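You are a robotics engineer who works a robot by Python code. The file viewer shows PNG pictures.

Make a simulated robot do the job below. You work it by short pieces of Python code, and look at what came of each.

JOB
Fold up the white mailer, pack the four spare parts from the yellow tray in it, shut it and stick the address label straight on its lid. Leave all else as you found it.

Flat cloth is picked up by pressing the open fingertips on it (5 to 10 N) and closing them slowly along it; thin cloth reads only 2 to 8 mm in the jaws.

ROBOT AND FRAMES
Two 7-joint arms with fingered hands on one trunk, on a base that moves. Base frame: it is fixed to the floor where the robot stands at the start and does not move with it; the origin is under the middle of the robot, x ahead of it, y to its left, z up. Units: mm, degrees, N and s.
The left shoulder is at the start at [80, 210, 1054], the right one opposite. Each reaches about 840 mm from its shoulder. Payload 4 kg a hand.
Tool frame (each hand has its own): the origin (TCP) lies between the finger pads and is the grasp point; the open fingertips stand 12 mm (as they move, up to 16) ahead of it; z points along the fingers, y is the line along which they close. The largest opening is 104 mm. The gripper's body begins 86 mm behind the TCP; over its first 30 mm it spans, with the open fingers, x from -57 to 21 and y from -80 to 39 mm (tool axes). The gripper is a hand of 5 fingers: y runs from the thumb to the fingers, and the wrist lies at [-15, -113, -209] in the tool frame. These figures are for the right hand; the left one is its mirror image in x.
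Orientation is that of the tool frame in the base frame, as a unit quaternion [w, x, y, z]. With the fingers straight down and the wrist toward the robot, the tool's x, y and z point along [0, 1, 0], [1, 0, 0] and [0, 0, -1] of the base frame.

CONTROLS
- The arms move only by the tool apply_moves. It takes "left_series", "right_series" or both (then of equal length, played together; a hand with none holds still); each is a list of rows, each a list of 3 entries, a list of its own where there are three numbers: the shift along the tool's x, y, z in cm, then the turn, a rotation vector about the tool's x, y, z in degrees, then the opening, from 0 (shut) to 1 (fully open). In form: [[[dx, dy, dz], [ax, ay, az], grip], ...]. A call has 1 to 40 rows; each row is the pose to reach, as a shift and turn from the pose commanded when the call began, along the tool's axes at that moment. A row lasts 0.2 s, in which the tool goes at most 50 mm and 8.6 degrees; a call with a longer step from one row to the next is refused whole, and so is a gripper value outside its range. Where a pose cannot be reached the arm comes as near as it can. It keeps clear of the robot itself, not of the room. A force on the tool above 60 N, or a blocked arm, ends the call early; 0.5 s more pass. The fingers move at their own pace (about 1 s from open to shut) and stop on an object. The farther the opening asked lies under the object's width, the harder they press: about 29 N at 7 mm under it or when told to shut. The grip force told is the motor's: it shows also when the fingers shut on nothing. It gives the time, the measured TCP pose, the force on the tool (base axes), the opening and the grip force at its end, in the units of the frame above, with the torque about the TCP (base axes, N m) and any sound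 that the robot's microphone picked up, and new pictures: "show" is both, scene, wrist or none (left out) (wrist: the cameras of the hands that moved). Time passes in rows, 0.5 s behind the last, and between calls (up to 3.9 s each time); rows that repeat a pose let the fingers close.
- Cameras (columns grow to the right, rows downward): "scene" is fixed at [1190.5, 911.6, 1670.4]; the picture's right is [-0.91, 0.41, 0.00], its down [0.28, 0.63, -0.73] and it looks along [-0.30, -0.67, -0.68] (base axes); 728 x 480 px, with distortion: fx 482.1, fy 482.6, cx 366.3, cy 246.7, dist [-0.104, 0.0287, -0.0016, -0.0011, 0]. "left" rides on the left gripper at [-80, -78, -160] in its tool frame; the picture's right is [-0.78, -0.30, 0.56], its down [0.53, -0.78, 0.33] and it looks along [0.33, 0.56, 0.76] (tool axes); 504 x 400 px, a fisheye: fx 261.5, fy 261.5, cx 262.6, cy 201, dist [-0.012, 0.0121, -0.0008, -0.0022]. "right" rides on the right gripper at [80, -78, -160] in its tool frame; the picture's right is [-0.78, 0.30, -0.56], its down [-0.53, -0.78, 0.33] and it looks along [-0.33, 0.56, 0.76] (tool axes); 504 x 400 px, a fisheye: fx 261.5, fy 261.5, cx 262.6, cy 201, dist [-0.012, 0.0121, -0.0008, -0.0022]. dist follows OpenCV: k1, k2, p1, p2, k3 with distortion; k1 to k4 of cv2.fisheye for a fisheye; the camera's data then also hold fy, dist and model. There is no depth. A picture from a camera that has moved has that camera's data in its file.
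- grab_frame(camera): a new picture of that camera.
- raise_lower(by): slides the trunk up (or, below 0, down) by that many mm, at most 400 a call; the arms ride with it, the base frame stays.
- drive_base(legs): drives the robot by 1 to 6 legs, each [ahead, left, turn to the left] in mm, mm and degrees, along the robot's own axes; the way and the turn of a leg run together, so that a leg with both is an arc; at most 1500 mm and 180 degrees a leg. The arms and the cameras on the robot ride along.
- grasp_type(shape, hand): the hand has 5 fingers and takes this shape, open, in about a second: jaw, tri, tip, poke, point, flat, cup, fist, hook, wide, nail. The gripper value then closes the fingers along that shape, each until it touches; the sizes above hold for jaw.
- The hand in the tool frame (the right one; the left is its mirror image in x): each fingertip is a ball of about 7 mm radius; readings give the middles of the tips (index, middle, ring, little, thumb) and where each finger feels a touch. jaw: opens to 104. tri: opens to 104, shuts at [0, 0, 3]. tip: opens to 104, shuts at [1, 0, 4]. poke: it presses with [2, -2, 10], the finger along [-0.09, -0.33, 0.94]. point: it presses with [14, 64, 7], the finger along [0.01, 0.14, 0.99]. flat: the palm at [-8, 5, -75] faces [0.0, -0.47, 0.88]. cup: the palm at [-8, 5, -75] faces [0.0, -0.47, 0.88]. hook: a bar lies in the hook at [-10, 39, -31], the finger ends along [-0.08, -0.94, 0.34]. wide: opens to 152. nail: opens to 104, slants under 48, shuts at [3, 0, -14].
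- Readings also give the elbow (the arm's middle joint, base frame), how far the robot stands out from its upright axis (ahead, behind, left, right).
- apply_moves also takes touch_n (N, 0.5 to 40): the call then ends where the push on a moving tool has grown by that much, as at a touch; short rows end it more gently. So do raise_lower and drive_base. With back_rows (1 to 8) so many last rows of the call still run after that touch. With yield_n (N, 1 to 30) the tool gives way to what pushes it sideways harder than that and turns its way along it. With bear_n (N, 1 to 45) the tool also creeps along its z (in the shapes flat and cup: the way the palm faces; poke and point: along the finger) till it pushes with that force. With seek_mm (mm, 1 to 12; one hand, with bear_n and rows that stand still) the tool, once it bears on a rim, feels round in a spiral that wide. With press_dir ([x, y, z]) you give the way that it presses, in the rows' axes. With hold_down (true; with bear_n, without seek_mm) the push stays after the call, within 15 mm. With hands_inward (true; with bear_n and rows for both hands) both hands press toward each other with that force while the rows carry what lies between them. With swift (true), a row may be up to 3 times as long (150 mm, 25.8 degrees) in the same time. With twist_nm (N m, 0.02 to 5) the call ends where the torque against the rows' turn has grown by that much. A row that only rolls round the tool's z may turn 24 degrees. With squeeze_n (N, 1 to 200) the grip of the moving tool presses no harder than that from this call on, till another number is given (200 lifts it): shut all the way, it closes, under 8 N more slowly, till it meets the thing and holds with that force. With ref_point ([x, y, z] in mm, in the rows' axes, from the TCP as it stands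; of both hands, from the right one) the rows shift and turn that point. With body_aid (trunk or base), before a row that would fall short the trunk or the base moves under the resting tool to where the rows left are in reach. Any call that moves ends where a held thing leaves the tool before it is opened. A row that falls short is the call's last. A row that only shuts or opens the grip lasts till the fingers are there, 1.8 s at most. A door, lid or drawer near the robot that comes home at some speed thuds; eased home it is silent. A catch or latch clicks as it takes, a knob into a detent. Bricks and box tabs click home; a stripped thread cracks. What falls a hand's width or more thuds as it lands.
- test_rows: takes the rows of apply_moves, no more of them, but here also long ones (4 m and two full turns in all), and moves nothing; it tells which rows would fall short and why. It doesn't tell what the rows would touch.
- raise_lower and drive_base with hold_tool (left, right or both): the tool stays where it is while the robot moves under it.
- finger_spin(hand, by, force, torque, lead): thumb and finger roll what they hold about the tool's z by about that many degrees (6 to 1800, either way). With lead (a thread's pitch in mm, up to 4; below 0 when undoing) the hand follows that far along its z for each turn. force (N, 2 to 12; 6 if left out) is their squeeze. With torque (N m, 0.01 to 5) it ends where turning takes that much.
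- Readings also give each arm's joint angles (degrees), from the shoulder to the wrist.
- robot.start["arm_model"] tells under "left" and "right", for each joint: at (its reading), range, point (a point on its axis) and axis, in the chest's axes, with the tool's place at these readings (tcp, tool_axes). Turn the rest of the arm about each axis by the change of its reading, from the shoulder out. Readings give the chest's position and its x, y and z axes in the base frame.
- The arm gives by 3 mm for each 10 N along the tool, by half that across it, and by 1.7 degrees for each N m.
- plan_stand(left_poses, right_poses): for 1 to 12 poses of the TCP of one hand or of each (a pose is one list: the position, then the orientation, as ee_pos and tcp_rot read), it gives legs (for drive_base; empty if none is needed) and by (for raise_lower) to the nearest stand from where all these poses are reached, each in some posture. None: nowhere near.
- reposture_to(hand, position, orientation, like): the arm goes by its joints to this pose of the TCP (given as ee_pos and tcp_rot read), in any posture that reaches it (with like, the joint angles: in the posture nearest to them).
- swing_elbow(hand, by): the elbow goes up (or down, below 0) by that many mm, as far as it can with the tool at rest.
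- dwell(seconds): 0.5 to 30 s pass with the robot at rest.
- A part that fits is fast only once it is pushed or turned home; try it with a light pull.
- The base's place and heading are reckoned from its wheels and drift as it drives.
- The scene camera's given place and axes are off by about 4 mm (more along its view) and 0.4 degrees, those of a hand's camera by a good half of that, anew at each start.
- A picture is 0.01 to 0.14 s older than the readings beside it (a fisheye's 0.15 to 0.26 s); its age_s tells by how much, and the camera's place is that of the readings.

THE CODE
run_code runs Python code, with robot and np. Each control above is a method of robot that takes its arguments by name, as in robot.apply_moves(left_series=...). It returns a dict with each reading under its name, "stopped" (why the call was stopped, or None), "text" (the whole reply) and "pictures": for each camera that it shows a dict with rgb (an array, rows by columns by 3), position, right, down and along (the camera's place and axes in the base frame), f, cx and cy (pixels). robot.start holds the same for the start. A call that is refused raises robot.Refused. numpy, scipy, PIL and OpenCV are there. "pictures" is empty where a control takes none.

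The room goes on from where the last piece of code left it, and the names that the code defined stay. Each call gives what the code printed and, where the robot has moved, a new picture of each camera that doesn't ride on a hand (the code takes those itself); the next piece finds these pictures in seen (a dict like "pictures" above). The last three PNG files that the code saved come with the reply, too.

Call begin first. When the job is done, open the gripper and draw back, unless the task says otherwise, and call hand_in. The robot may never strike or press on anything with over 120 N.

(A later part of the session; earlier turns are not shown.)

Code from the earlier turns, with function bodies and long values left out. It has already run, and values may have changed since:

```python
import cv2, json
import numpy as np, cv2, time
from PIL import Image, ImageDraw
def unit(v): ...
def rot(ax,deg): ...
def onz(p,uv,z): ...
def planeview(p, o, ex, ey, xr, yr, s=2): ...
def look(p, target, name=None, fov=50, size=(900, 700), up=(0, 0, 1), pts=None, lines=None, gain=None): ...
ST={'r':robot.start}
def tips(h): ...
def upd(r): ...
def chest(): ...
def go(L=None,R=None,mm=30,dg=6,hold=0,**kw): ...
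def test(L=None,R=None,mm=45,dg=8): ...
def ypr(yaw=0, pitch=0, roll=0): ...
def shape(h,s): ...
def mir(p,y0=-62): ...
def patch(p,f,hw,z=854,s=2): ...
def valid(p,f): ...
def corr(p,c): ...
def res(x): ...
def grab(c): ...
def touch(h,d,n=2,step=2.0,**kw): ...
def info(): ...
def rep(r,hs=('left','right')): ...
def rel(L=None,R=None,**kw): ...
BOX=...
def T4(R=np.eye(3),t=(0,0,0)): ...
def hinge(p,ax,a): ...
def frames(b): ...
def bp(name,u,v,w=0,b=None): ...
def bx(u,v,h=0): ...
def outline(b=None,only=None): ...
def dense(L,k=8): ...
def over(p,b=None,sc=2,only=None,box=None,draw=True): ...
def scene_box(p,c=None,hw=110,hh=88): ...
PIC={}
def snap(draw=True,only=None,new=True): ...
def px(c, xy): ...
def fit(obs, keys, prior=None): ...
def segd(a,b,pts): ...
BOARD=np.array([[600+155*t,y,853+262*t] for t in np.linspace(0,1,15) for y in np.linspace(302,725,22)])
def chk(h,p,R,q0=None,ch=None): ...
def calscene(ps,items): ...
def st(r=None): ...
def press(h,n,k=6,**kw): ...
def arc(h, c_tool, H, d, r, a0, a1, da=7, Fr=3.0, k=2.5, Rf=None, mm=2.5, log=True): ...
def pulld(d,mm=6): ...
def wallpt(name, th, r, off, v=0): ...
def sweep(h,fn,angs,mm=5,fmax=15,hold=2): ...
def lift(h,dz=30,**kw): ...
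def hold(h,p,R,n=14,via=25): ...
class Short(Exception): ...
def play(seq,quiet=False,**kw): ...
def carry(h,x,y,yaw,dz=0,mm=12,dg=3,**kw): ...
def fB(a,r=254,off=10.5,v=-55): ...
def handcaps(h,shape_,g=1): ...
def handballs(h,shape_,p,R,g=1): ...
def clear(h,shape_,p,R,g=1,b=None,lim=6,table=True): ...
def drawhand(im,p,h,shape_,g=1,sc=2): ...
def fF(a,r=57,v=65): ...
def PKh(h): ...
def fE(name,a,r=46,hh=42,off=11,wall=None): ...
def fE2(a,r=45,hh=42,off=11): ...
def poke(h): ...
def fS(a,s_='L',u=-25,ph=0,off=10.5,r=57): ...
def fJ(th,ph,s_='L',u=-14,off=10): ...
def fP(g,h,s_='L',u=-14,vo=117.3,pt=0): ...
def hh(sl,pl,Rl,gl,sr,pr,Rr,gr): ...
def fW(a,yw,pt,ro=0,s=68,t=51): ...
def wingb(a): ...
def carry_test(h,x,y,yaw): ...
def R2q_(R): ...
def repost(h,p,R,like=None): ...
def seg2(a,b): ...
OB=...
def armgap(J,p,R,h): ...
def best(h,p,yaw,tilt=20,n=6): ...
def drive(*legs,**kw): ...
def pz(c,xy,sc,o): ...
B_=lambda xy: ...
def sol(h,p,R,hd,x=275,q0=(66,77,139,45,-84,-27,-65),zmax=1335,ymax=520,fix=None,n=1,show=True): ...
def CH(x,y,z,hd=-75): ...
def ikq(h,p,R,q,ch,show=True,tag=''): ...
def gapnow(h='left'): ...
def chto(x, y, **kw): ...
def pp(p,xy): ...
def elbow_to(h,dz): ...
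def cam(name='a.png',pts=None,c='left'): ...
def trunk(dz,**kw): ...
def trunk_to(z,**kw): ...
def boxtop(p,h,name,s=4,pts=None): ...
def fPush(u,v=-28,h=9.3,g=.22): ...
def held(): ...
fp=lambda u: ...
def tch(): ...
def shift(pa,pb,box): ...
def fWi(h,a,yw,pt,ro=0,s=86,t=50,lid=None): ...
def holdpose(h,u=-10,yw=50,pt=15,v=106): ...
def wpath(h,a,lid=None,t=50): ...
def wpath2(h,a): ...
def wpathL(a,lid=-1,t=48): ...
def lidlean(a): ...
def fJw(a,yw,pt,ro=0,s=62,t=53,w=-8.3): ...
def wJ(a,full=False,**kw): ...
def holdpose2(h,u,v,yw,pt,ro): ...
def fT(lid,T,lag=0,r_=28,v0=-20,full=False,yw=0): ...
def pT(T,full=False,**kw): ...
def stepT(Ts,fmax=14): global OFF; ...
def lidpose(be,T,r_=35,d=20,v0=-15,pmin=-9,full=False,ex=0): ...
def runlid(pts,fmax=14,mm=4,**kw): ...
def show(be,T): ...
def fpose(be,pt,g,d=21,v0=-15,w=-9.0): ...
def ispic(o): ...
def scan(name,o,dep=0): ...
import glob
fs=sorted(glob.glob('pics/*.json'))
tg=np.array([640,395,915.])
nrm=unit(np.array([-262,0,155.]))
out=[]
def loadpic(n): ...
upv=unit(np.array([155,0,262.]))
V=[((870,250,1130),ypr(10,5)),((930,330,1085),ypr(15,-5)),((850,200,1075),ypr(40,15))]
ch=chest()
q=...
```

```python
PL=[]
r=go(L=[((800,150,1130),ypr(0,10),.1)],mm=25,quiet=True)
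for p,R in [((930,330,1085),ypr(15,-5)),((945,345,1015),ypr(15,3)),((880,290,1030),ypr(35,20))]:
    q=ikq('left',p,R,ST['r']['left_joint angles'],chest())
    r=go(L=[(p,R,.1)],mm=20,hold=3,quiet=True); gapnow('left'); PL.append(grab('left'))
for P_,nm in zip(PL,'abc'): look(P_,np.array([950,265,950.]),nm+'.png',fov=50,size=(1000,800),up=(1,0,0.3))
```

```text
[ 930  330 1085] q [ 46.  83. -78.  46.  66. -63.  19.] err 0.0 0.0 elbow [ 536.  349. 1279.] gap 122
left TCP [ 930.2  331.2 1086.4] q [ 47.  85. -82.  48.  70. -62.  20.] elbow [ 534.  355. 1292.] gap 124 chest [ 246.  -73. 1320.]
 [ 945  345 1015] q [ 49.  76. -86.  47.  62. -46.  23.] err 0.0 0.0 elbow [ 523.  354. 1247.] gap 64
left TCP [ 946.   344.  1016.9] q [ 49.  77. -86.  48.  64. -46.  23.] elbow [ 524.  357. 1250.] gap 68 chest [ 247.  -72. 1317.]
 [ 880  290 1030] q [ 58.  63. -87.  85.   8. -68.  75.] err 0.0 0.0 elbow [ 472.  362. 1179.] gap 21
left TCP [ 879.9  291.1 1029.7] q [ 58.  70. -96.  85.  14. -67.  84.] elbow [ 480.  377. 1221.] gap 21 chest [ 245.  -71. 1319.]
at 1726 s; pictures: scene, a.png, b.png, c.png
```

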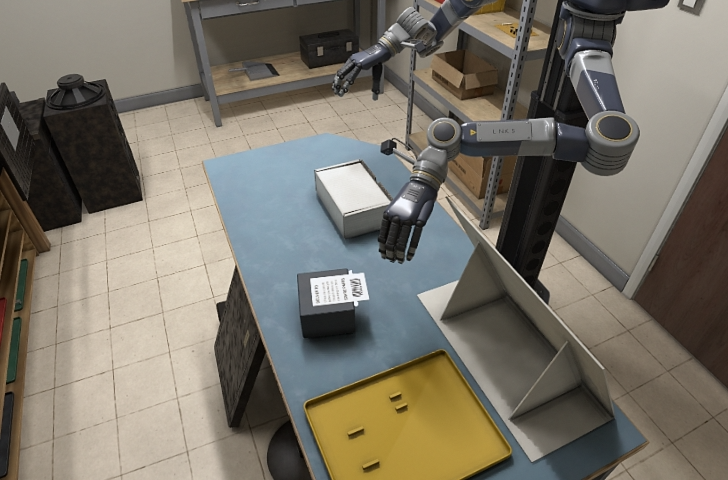

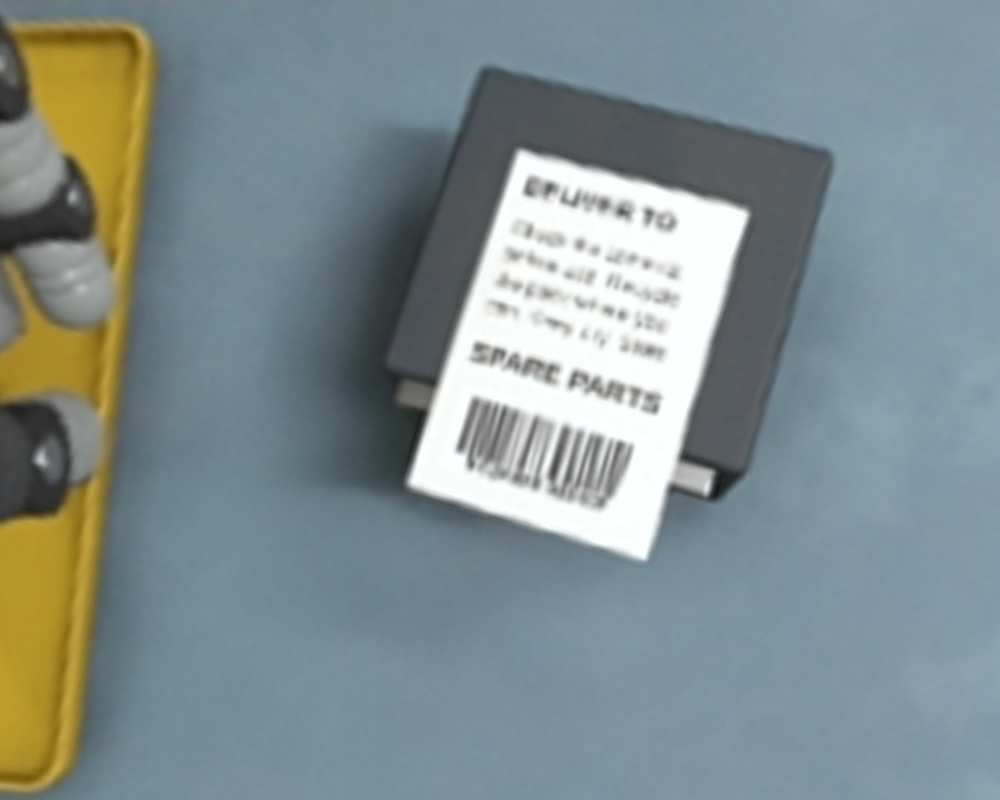

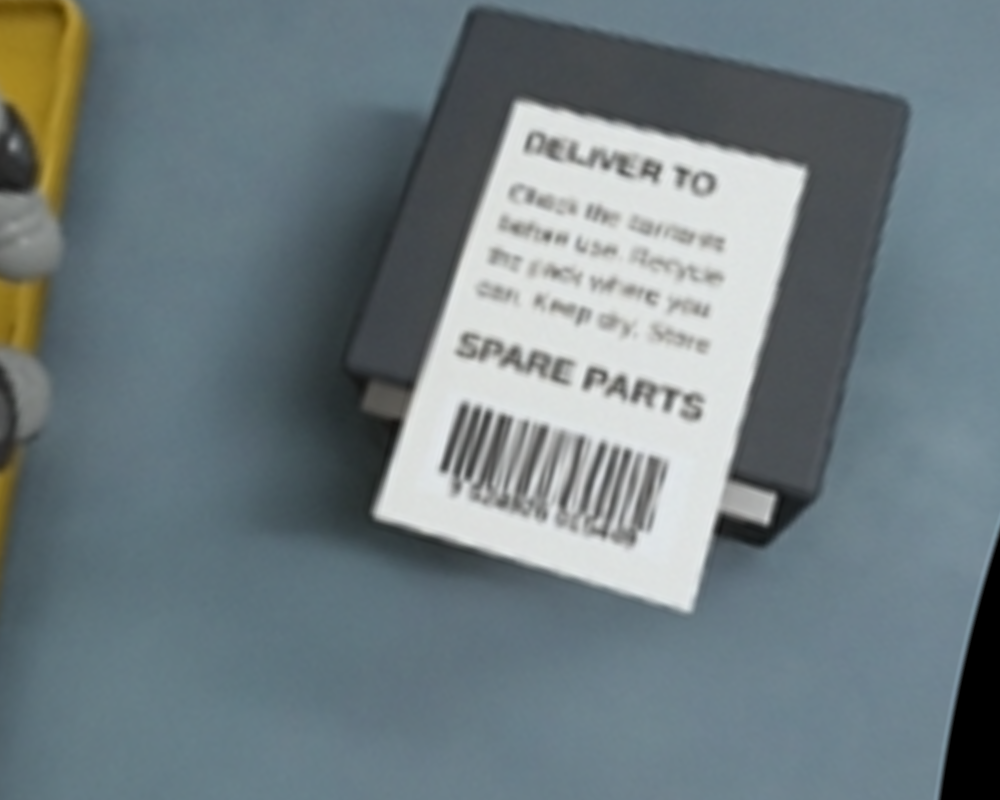

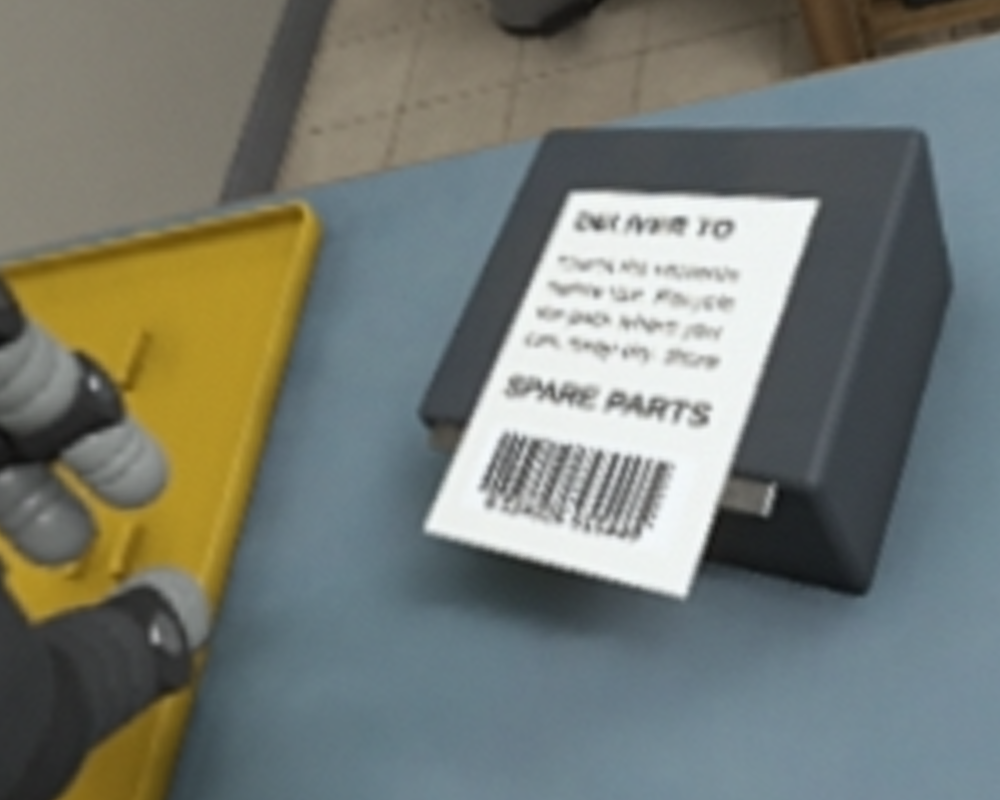

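```python
r=go(L=[((870,200,1075),ypr(35,20),.1)],mm=15,hold=3,quiet=True); gapnow('left'); PL.append(grab('left'))
def quad(P_,o,ex,ey,xr,yr,s=4,thr=None,seed=None,name=None):
    img=planeview(P_,o,ex,ey,xr,yr,s); g=img.astype(float).mean(2)
    if thr is None: thr=(np.percentile(g,97)+np.percentile(g,40))/2
    m=(g>thr).astype(np.uint8); m=cv2.morphologyEx(m,cv2.MORPH_CLOSE,np.ones((9,9),np.uint8))
    cs=cv2.findContours(m,cv2.RETR_EXTERNAL,cv2.CHAIN_APPROX_NONE)[0]; c=max(cs,key=cv2.contourArea)[:,0].astype(float)
    mm_=np.zeros_like(m); cv2.drawContours(mm_,[c.astype(np.int32)],-1,1,-1); mm_=cv2.morphologyEx(mm_,cv2.MORPH_OPEN,np.ones((61,61),np.uint8))
    c2=max(cv2.findContours(mm_,cv2.RETR_EXTERNAL,cv2.CHAIN_APPROX_NONE)[0],key=cv2.contourArea)
    bxp=cv2.boxPoints(cv2.minAreaRect(c2)); Ls=[]
    for i in range(4):
        a,b=bxp[i],bxp[(i+1)%4]; d=unit(b-a); n=np.array([-d[1],d[0]]); L=np.linalg.norm(b-a)
        sel=c[(np.abs((c-a)@n)<22)&((c-a)@d>.1*L)&((c-a)@d<.9*L)]
        v=cv2.fitLine(sel.astype(np.float32),cv2.DIST_HUBER,0,.01,.01).ravel(); Ls.append((v[2:],v[:2]))
    C_=[]
    for i in range(4):
        (p1,d1),(p2,d2)=Ls[i-1],Ls[i]; t=np.linalg.solve(np.c_[d1,-d2],p2-p1); C_.append(p1+t[0]*d1)
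    if name:
        im=Image.fromarray(img); ImageDraw.Draw(im).line([tuple(x) for x in C_+C_[:1]],fill=(255,0,0)); im.save(name)
    return np.array([o+ex*(xr[0]+(x+.5)/s)+ey*(yr[0]+(y+.5)/s) for x,y in C_])
def tri3(cs,pts):
    A=np.zeros((3,3)); b=np.zeros(3)
    for c,p in zip(cs,pts):
        d=unit(p-c); M=np.eye(3)-np.outer(d,d); A+=M; b+=M@c
    X=np.linalg.solve(A,b); return X,[round(float(np.linalg.norm(np.cross(unit(p-c),X-c))),1) for c,p in zip(cs,pts)]
Q=[]
for i,P_ in enumerate(PL):
    q_=quad(P_,np.array([955,265,955.]),np.array([0,-1,0.]),np.array([-1,0,0.]),(-85,85),(-95,95),name='abcc'[i]+'.png'); cen=q_.mean(0); q_=q_[np.argsort(np.arctan2(q_[:,1]-cen[1],q_[:,0]-cen[0]))]; Q.append(q_); print(q_[:,:2].round(1).tolist())
LC=[]
for k in range(4):
    X,e=tri3([np.array(P_['position']) for P_ in PL],[q_[k] for q_ in Q]); LC.append(X); print(X.round(1),e)
LC=np.array(LC); print([round(np.linalg.norm(LC[i]-LC[i-1]),1) for i in range(4)])
```

```text
left TCP [ 871.1  200.5 1076. ] q [ 47.  73. -91.  92.  16. -84.  87.] elbow [ 528.  346. 1233.] gap 122 chest [ 245.  -71. 1320.]
[[905.2, 223.6], [1004.9, 195.1], [1023.8, 261.0], [924.6, 289.9]]
[[904.8, 225.8], [1001.6, 198.2], [1020.1, 262.2], [923.7, 290.0]]
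[[895.6, 214.2], [990.4, 186.7], [1008.7, 249.7], [914.0, 277.1]]
[[897.8, 205.4], [995.6, 177.6], [1014.1, 242.6], [916.5, 270.5]]
[907.2 222.8 926.1] [0.6, 0.5, 0.8, 0.7]
[1016.8  191.6  925.7] [0.6, 0.7, 1.1, 0.6]
[1037.3  264.   926.1] [0.7, 0.8, 0.9, 0.5]
[928.5 295.6 925.7] [0.5, 0.7, 0.7, 0.4]
[np.float64(75.8), np.float64(114.0), np.float64(75.3), np.float64(113.4)]
at 1729 s; pictures: scene, a.png, b.png, c.png
```

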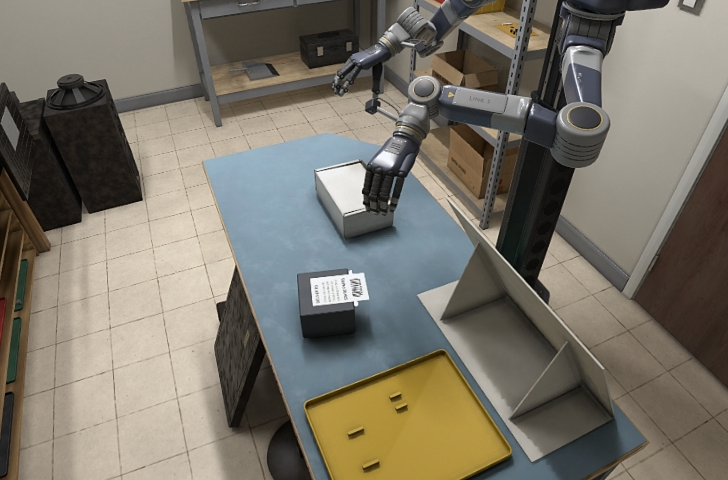

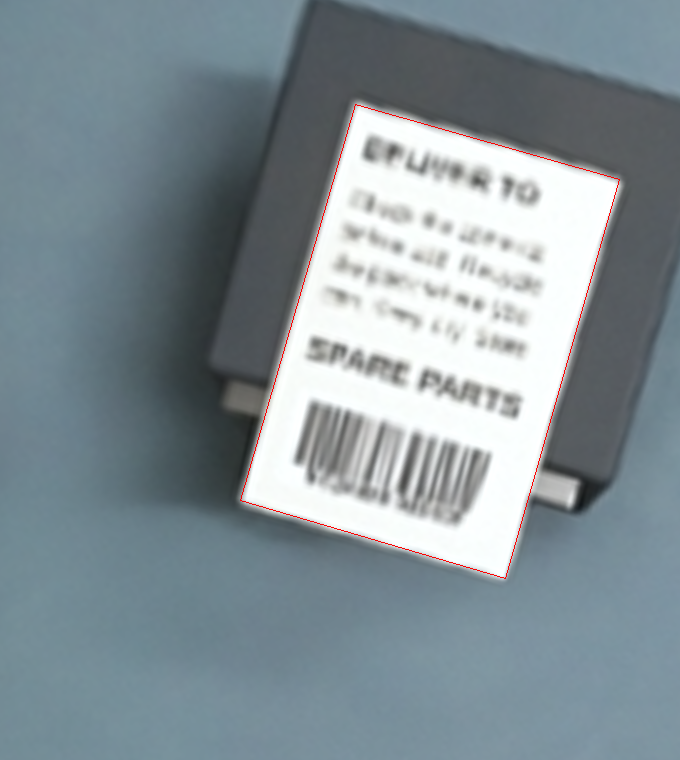

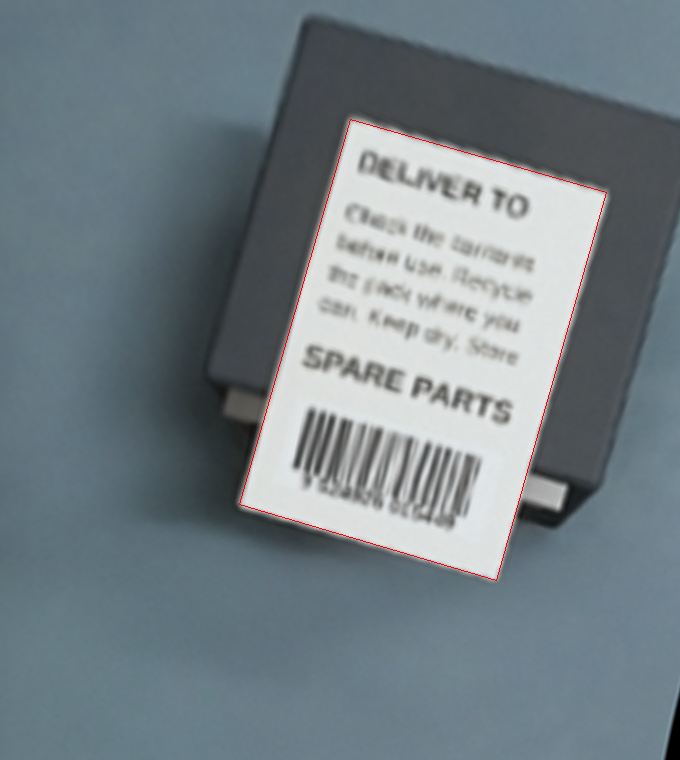

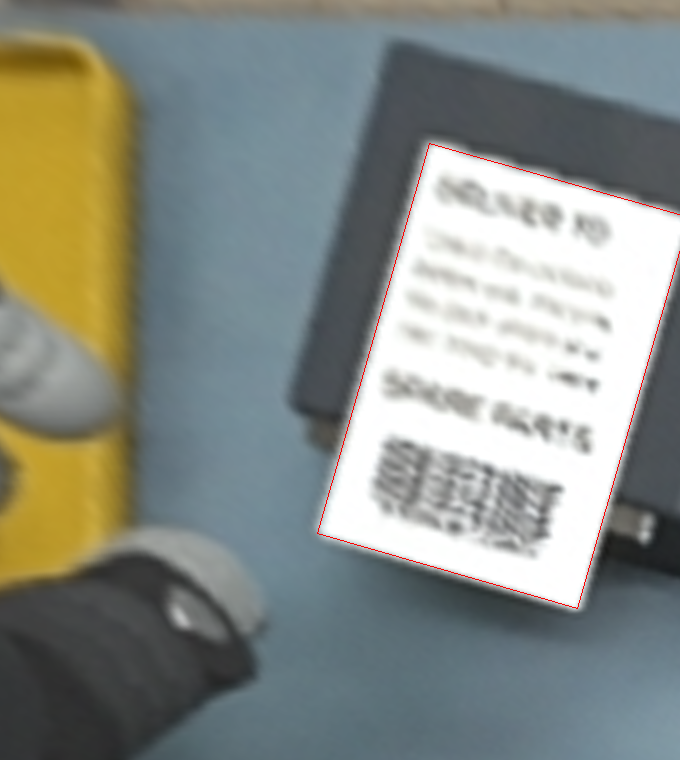

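```python
LN=(LC[0]+LC[3])/2; LF=(LC[1]+LC[2])/2; la=unit((LF-LN)*[1,1,0]); lb=np.array([-la[1],la[0],0]); LYAW=np.degrees(np.arctan2(la[1],la[0])); LN[2]=925.9; print(LN,LYAW)
ims=[]
for P_ in (PL[1],PL[2]):
    im=Image.fromarray(planeview(P_,LN,-lb,-la,(-70,70),(-55,15),6)); d=ImageDraw.Draw(im)
    for a in range(0,50,10): d.line([0,(55-a)*6,840,(55-a)*6],fill=(255,0,0)); d.text((2,(55-a)*6),str(a),fill=(255,255,0))
    ims.append(np.array(im))
Image.fromarray(np.vstack(ims)).save('a.png')
BOX.update(LID=96,T=85,WL=97,WR=95)
def pickpose(psi,pt,a=14,b_=4,back=0,dz=0):
    R=ypr(psi,pt); hd_=np.array([np.cos(np.radians(psi)),np.sin(np.radians(psi)),0]); return LN+la*a+lb*b_+[0,0,dz]-hd_*back-R@[0,0,3.3],R
q=ST['r']['left_joint angles']; c,C=chest()
for zc in (1250,1320):
  for psi,pt in [(15,58),(18,62),(22,62),(22,65),(28,62)]:
    p,R=pickpose(psi,pt); q_=ikq('left',p,R,[30,30,-90,70,-50,-60,100],(np.array([c[0],c[1],zc]),C),tag=str((zc,psi,pt))); print('    ',clear('left','jaw',p,R,.3,None,lim=45),'wrist',(p+R@[15,-113,-209]).round())
```

```text
[917.8 259.2 925.9] -16.04908429259885
(1250, 15, 58) [930. 258. 928.] q [  59.   48. -101.   66.  -71.  -46.  130.] err 0.0 0.0 elbow [ 443.  331. 1052.] gap 16
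     wrist2-table:44 wrist [697. 212. 943.]
(1250, 18, 62) [930. 258. 927.] q [  55.   47. -101.   62.  -73.  -53.  133.] err 0.0 0.0 elbow [ 453.  322. 1049.] gap 22
     wrist2-table:27 wrist [699. 199. 926.]
(1250, 22, 62) [930. 258. 927.] q [ 53.  45. -98.  62. -71. -56. 128.] err 0.0 0.0 elbow [ 456.  310. 1040.] gap 34
     wrist2-table:27 wrist [704. 183. 926.]
(1250, 22, 65) [930. 258. 927.] q [  51.   45. -100.   59.  -73.  -60.  133.] err 0.0 0.0 elbow [ 463.  308. 1042.] gap 32
     wrist2-table:14 wrist-table:44 wrist [704. 183. 913.]
(1250, 28, 62) [930. 258. 927.] q [ 48.  43. -93.  60. -68. -61. 123.] err 0.0 0.0 elbow [ 465.  292. 1031.] gap 49
     wrist2-table:27 cam-SL:33 cam-PL:35 cam-FL:37 cam-BL:38 cam-IL:42 cam-WL:44 wrist [713. 160. 926.]
(1320, 15, 58) [930. 258. 928.] q [  50.   46. -107.   49.  -75.  -53.  146.] err 0.0 0.0 elbow [ 472.  308. 1118.] gap 20
     wrist2-table:44 wrist [697. 212. 943.]
(1320, 18, 62) [930. 258. 927.] q [  45.   45. -105.   44.  -75.  -60.  148.] err 0.0 0.0 elbow [ 481.  291. 1111.] gap 30
     wrist2-table:27 wrist [699. 199. 926.]
(1320, 22, 62) [930. 258. 927.] q [  42.   43. -101.   43.  -72.  -61.  144.] err 0.0 0.0 elbow [ 482.  281. 1104.] gap 42
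     wrist2-table:27 wrist [704. 183. 926.]
(1320, 22, 65) [930. 258. 927.] q [  39.   43. -102.   39.  -73.  -65.  148.] err 0.0 0.0 elbow [ 490.  272. 1104.] gap 42
     wrist2-table:14 wrist-table:44 wrist [704. 183. 913.]
(1320, 28, 62) [930. 258. 927.] q [ 37.  42. -96.  41. -68. -65. 138.] err 0.0 0.0 elbow [ 489.  263. 1098.] gap 60
     wrist2-table:27 cam-SL:33 cam-PL:35 cam-FL:37 cam-BL:38 cam-IL:42 cam-WL:44 wrist [713. 160. 926.]
at 1729 s; pictures: a.png
```

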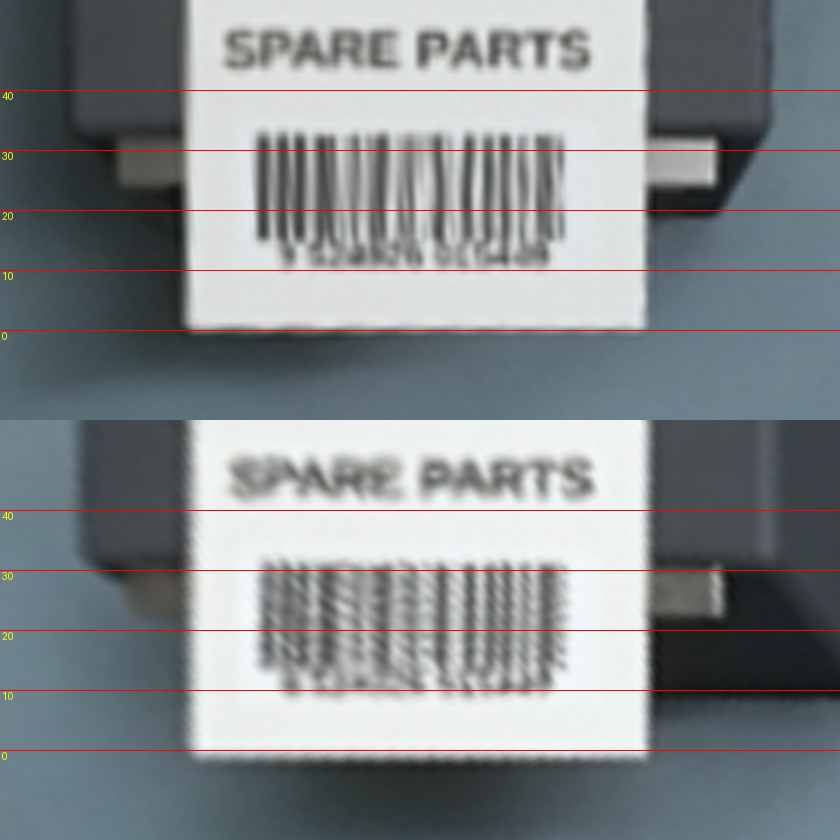

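```python
def placepose(sig,rel,a=14,b_=4,u_far=60,v=-20,hf=73.5):
    du=unit(bx(1,0)-bx(0,0)); dv=unit(bx(0,1)-bx(0,0)); s_=np.radians(sig); ez_=np.array([0,0,1.])
    l=du*np.cos(s_)-ez_*np.sin(s_); n=du*np.sin(s_)+ez_*np.cos(s_); z=rot(n,rel)@l; R=np.c_[np.cross(n,z),n,z]
    return bx(u_far,v,hf)-l*(114-a)+dv*b_-R@[0,0,3.3],R
c,C=chest(); ch=(np.array([c[0],c[1],1270]),C)
pp_,Rp_=pickpose(25,61); q1=ikq('left',pp_,Rp_,[48,43,-93,60,-68,-61,123],ch,tag='pick'); print(clear('left','jaw',pp_,Rp_,.3,None,lim=50))
for sig in (17,20,24,28):
    p,R=placepose(sig,41); q2=ikq('left',p,R,q1,ch,tag='sig %d'%sig); print('   ',clear('left','jaw',p,R,0,None,lim=14),'|',clear('left','jaw',p,R,.15,None,lim=10),'wrist',(p+R@[15,-113,-209]).round())
r=go(R=[((720,-150,1100),ypr(25,25),1)],mm=25,hold=2,quiet=True)
cam('b.png',pts=OB[::3] if len(np.shape(OB))==2 else BOARD,c='right')
```

```text
pick [930. 258. 927.] q [ 49.  43. -95.  57. -70. -58. 128.] err 0.0 0.0 elbow [ 463.  295. 1052.] gap 45
wrist2-table:31 cam-SL:41 cam-PL:43 cam-FL:44 t2-table:48 cam-BL:49 cam-IL:49
sig 17 [763. -93. 956.] q [ -33.   41.  -69.   33.  -58. -115.  102.] err 0.0 0.0 elbow [ 499.   38. 1038.] gap 259
    wrist2-table:-2 t0-F:-1 t1-F:2 t1-LID:9 t1-T:10 t2-LID:13 | wrist2-table:-2 t0-F:-1 t1-F:-1 t1-LID:4 t1-T:6 t2-LID:7 t2-T:9 wrist [ 569. -218.  897.]
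sig 20 [765. -93. 961.] q [ -29.   41.  -73.   38.  -56. -115.   98.] err 0.0 0.0 elbow [ 507.   47. 1041.] gap 248
    t0-F:3 t1-F:8 wrist2-table:13 | t0-F:2 t1-F:6 wrist [ 568. -218.  912.]
sig 24 [768. -93. 968.] q [ -25.   43.  -77.   44.  -52. -115.   94.] err 0.0 0.0 elbow [ 519.   56. 1047.] gap 237
    t0-F:11 | t0-F:10 wrist [ 568. -218.  933.]
sig 28 [771. -93. 974.] q [ -23.   43.  -78.   49.  -51. -114.   89.] err 0.0 0.0 elbow [ 525.   64. 1049.] gap 229
     |  wrist [ 569. -218.  953.]
at 1730 s; pictures: scene, b.png
```

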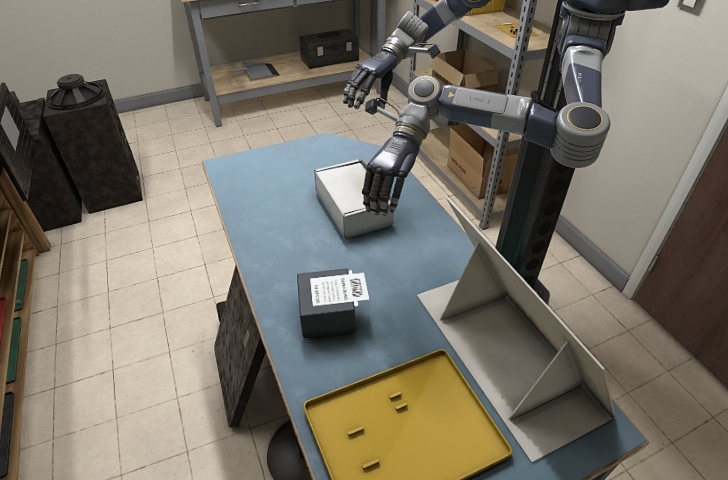

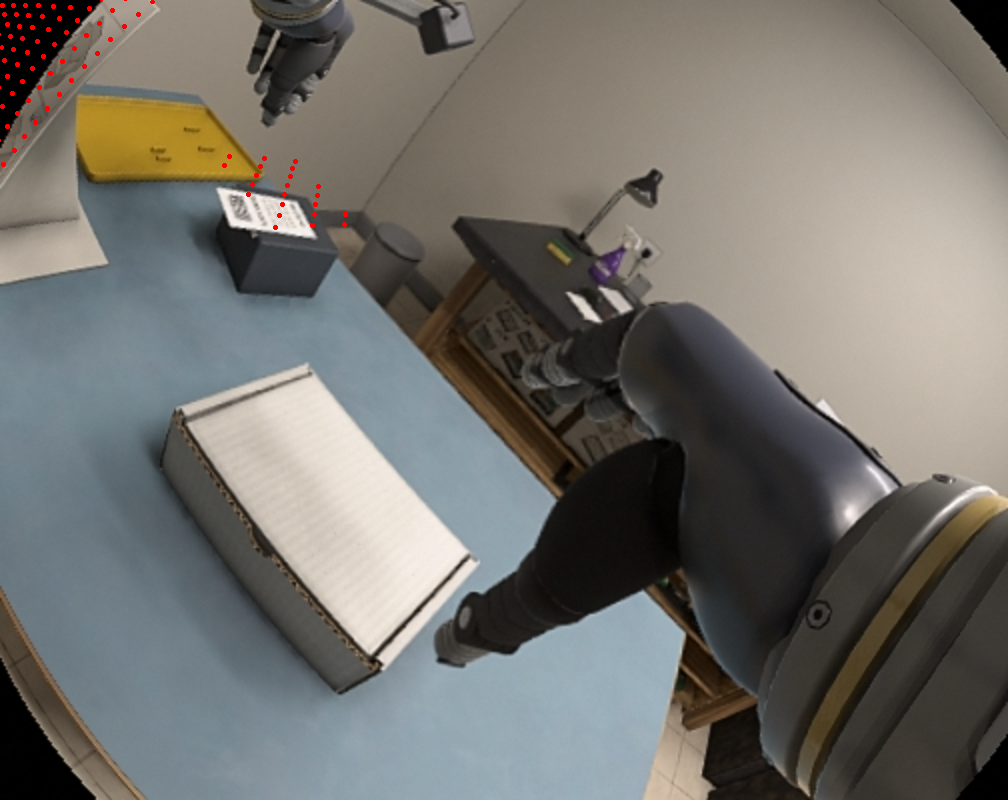

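```python
S_=grab('scene')
for uv in [(410,148),(487,227)]: print('shelf post',onz(S_,np.array(uv,float),0).round())
r=go(R=[((700,-260,1100),ypr(10,25),1)],mm=25,quiet=True)
r=trunk_to(1275,hold_tool='both')
r=go(L=[(None,None,1)],hold=1,quiet=True); shape('left','tri')
r=go(L=[(None,None,.3)],hold=2,quiet=True); print(r['left_fingertips'])
pre=pp_+[-38,0,0]
t=test(L=[(pre+[-10,-20,110],Rp_),(pre,Rp_),(pp_,Rp_)])
r=go(L=[(pre+[-10,-20,110],Rp_,.3)],mm=15,dg=4,hold=2); gapnow('left')
```

```text
shelf post [ -166. -1487.     0.]
shelf post [-181. -618.   -0.]
[[-9.6, 23.0, 4.2], [9.2, 22.5, 3.5], [25.1, -6.7, -54.9], [36.2, -8.2, -60.9], [0.0, -22.6, 3.0]]
every row is in reach
left fingertips at the last pose, as now bent (base frame): [[947.0, 257.0, 945.0], [939.0, 273.0, 945.0], [872.0, 260.0, 948.0], [863.0, 267.0, 950.0], [922.0, 255.0, 905.0]]
t=1744.2 L p=[881.6, 238.2, 1038.0] F=[-0.17, -0.08, 0.14]m open=31.8 gf=0.1
left TCP [ 881.6  238.2 1038. ] q [  57.   65. -117.   89.  -42.  -77.  118.] elbow [ 481.  367. 1157.] gap 62 chest [ 244.  -71. 1276.]
at 1744 s; pictures: scene
```

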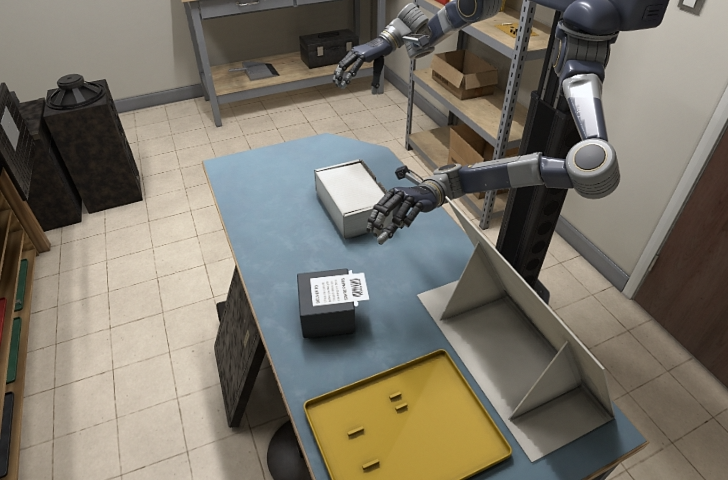

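```python
r=elbow_to('left',-110); gapnow('left')
for dz,dy in ((70,-15),(35,-8),(0,0)):
    q=ikq('left',pre+[0,dy,dz],Rp_,ST['r']['left_joint angles'],chest(),tag='next')
    r=go(L=[(pre+[0,dy,dz],Rp_,.3)],mm=10,hold=2,quiet=True); g_=gapnow('left'); print(r['left_mean force'])
    if g_<25: break
PIC['left']=grab('left'); cam('a.png',pts=LC,c='left')
r=go(R=[((800,-120,1040),ypr(40,30),.1)],mm=20,hold=2,quiet=True); PR_=grab('right'); look(PR_,LN,'b.png',fov=35,pts=list(LC)+list(tips('left')[[0,1,4]]))
```

```text
left TCP [ 881.3  237.8 1038.4] q [ 65.  42. -96.  89. -61. -58. 101.] elbow [ 408.  319. 1053.] gap 64 chest [ 244.  -73. 1276.]
next [892. 243. 997.] q [ 62.  41. -97.  79. -66. -58. 111.] err 0.0 0.0 elbow [ 418.  312. 1051.] gap 63
left TCP [892.7 244.  997.2] q [ 63.  40. -97.  80. -67. -57. 110.] elbow [ 414.  311. 1049.] gap 62 chest [ 244.  -73. 1276.]
[-0.28, 0.06, 0.1]
next [892. 250. 962.] q [ 61.  39. -98.  72. -71. -58. 118.] err 0.0 0.0 elbow [ 418.  306. 1046.] gap 63
left TCP [892.3 250.5 961.5] q [ 61.  39. -98.  73. -73. -58. 118.] elbow [ 415.  304. 1044.] gap 63 chest [ 244.  -73. 1276.]
[0.33, -0.26, -0.38]
next [892. 258. 927.] q [ 59.  38. -99.  65. -75. -58. 126.] err 0.0 0.0 elbow [ 422.  299. 1042.] gap 58
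left TCP [891.4 258.8 925.7] q [ 60.  38. -99.  65. -76. -59. 126.] elbow [ 418.  298. 1041.] gap 59 chest [ 244.  -73. 1276.]
[-0.33, 0.06, 0.07]
at 1753 s; pictures: scene, a.png, b.png
```

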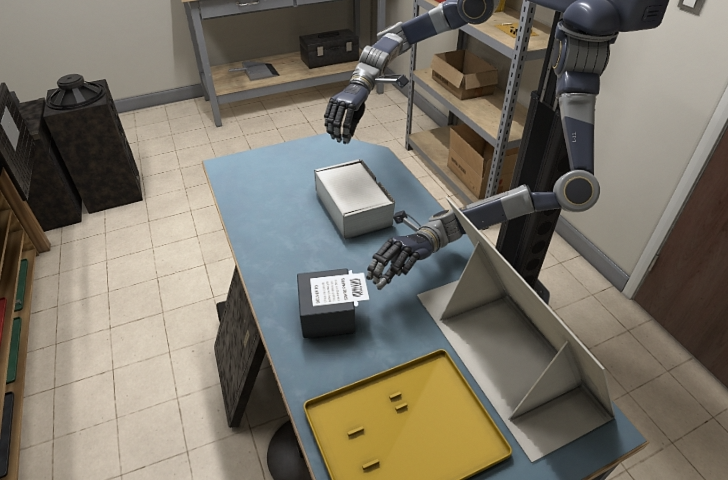

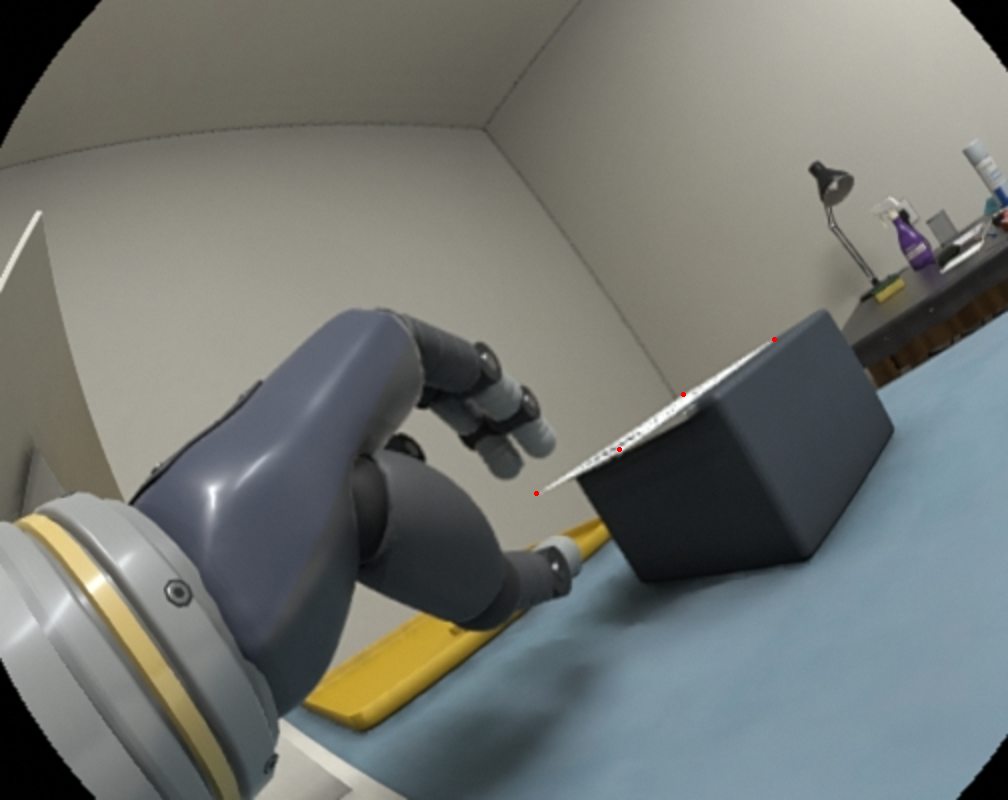

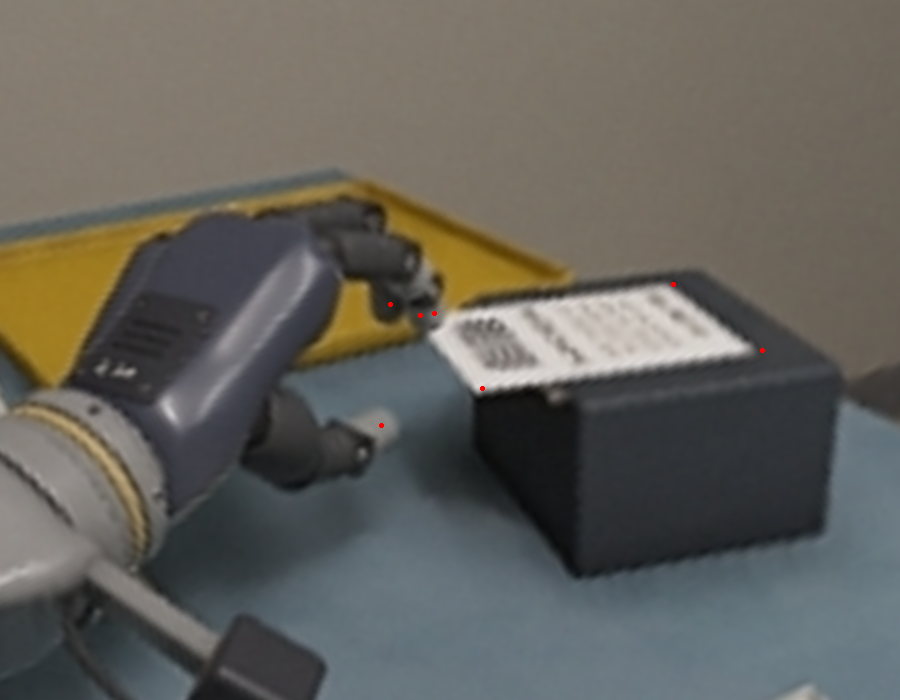

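```python
pp_,Rp_=pickpose(25,61,a=13,dz=0.3)
r=go(L=[(pp_,Rp_,.3)],mm=4,hold=2,touch_n=2.5); gapnow('left')
cam('a.png',pts=LC,c='left')
if not r['stopped']:
    r=go(L=[(None,None,.12)],hold=3,squeeze_n=7); print(r['left_fingertips'])
    r=go(L=[(None,None,0)],hold=5,squeeze_n=7); print(r['left_fingertips'],r['left_ft_torque'])
    cam('c.png',pts=LC,c='left'); PR_=grab('right'); look(PR_,LN,'b.png',fov=35,pts=list(LC)+list(tips('left')[[0,1,4]]))
```

```text
t=1755.9 L p=[929.5, 258.8, 928.2] F=[0.16, 0.21, -0.05]m open=31.8 gf=0.0
left TCP [929.5 258.8 928.2] q [ 49.  41. -93.  56. -74. -58. 129.] elbow [ 457.  288. 1050.] gap 48 chest [ 246.  -73. 1276.]
t=1757.9 L p=[929.4, 258.6, 928.1] F=[-0.06, -0.16, -0.05]m open=12.7 gf=0.1
[[-9.3, 13.6, 3.5], [9.2, 13.1, 3.7], [25.1, -6.7, -54.9], [36.0, -8.3, -61.7], [-1.0, -13.5, 2.8]]
t=1759.7 L p=[929.7, 257.2, 927.9] F=[-0.01, 0.4, 1.27]m open=0.1 gf=7.2
  left_touch: [[-9.0, 2.7, 6.4], [5.2, 3.4, 9.8], None, None, [-1.0, -6.1, -11.1]]
[[-9.5, 7.0, 3.7], [9.1, 8.0, 4.4], [24.6, -7.1, -62.6], [35.4, -6.8, -67.7], [-0.6, -7.3, 3.3]] [0.06, -0.16, -0.01]
at 1760 s; pictures: scene, a.png, c.png, b.png
```

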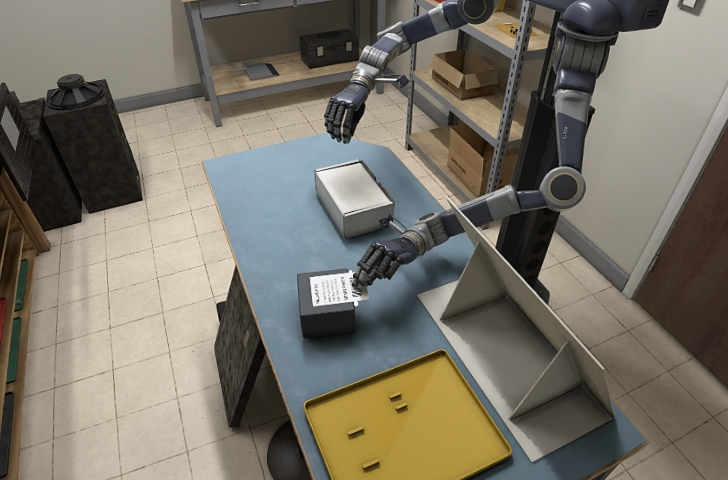

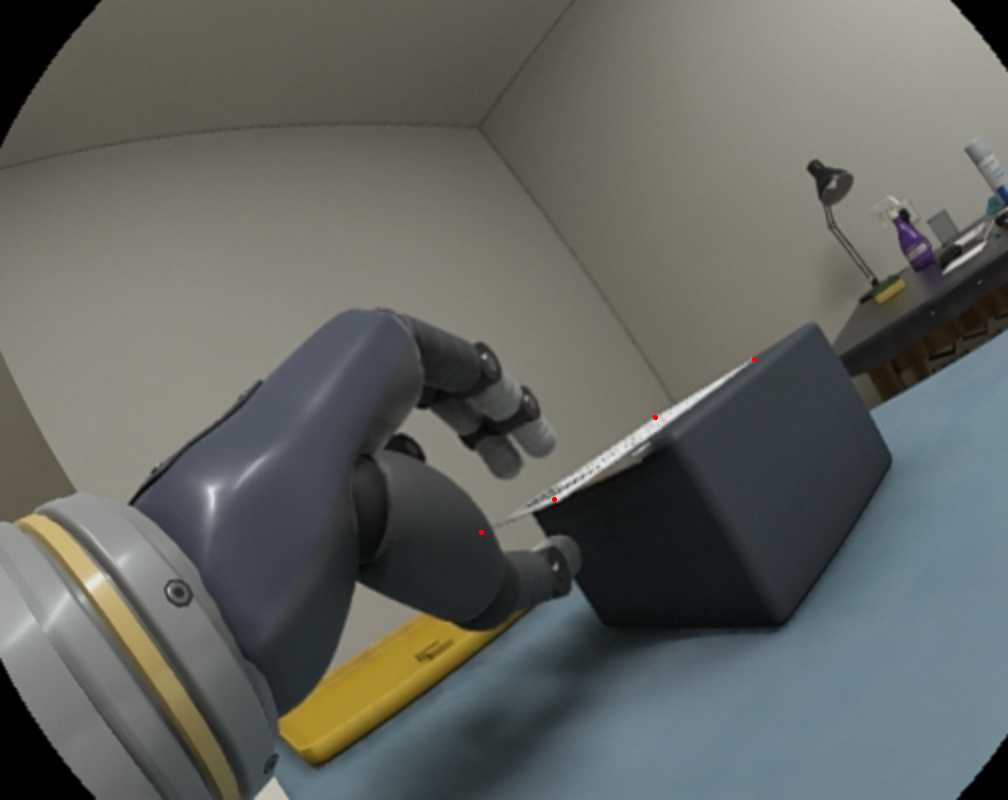

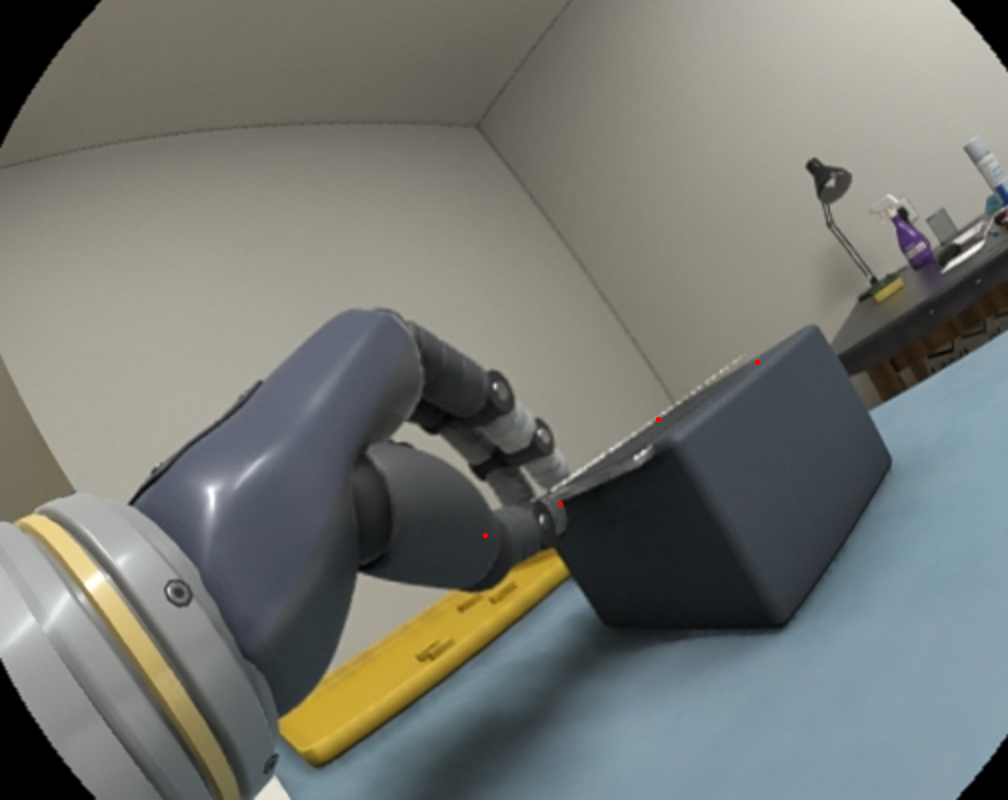

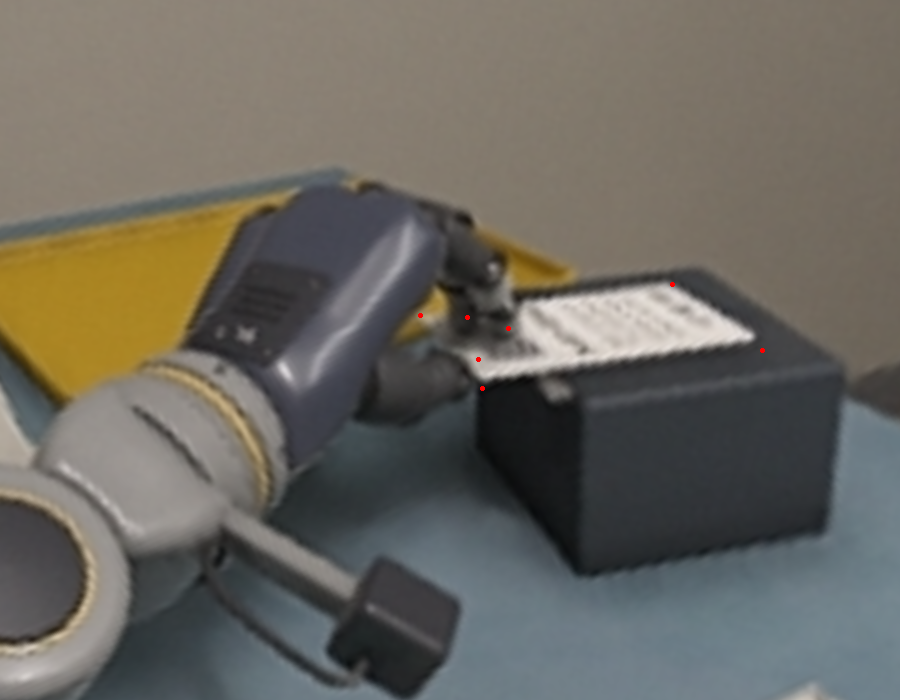

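```python
for dz,pt in ((6,62),(14,64),(25,67),(40,70)):
    p,R=pickpose(25,pt,a=13,dz=dz)
    r=go(L=[(p-la*dz*.1,R,0)],mm=2.5,dg=2,hold=3,quiet=True,squeeze_n=7); F=np.array(r['left_mean force']); print(dz,F,r['left_ft_torque'],r['left_gripper_force'],r.get('left_touch'),r.get('heard') or '')
    if np.linalg.norm(F)>5: break
gapnow('left'); cam('a.png',c='left'); PR_=grab('right'); look(PR_,LN+la*30+[0,0,20],'b.png',fov=35,pts=list(tips('left')[[0,1,4]]))
```

```text
6 [0.4 0.3 0.5] [0.02, -0.02, -0.01] 7.2 [[-8.4, 3.4, 6.2], [5.9, 0.8, 8.8], None, None, [0.2, -2.6, -3.4]] 
14 [0.1 0.1 0.6] [0.0, -0.04, 0.02] 7.4 [[-8.7, 2.4, 5.0], [7.7, -0.7, 4.0], None, None, [-0.1, -1.3, 0.7]] 
25 [-0.2  0.2  0.3] [0.0, 0.0, 0.01] 7.1 [[-9.1, 1.4, 3.7], [8.6, 0.1, 3.7], None, None, [0.6, -0.8, 2.1]] 
40 [-0.1  0.2  0.1] [0.04, 0.02, 0.01] 6.8 [[-9.5, 1.4, 3.5], [9.1, 0.0, 3.9], None, None, [0.3, -0.1, 3.5]] 
left TCP [925.3 259.6 967.2] q [ 50.  42. -95.  58. -80. -64. 132.] elbow [ 457.  295. 1055.] gap 46 chest [ 246.  -73. 1276.]
at 1766 s; pictures: scene, a.png, b.png
```

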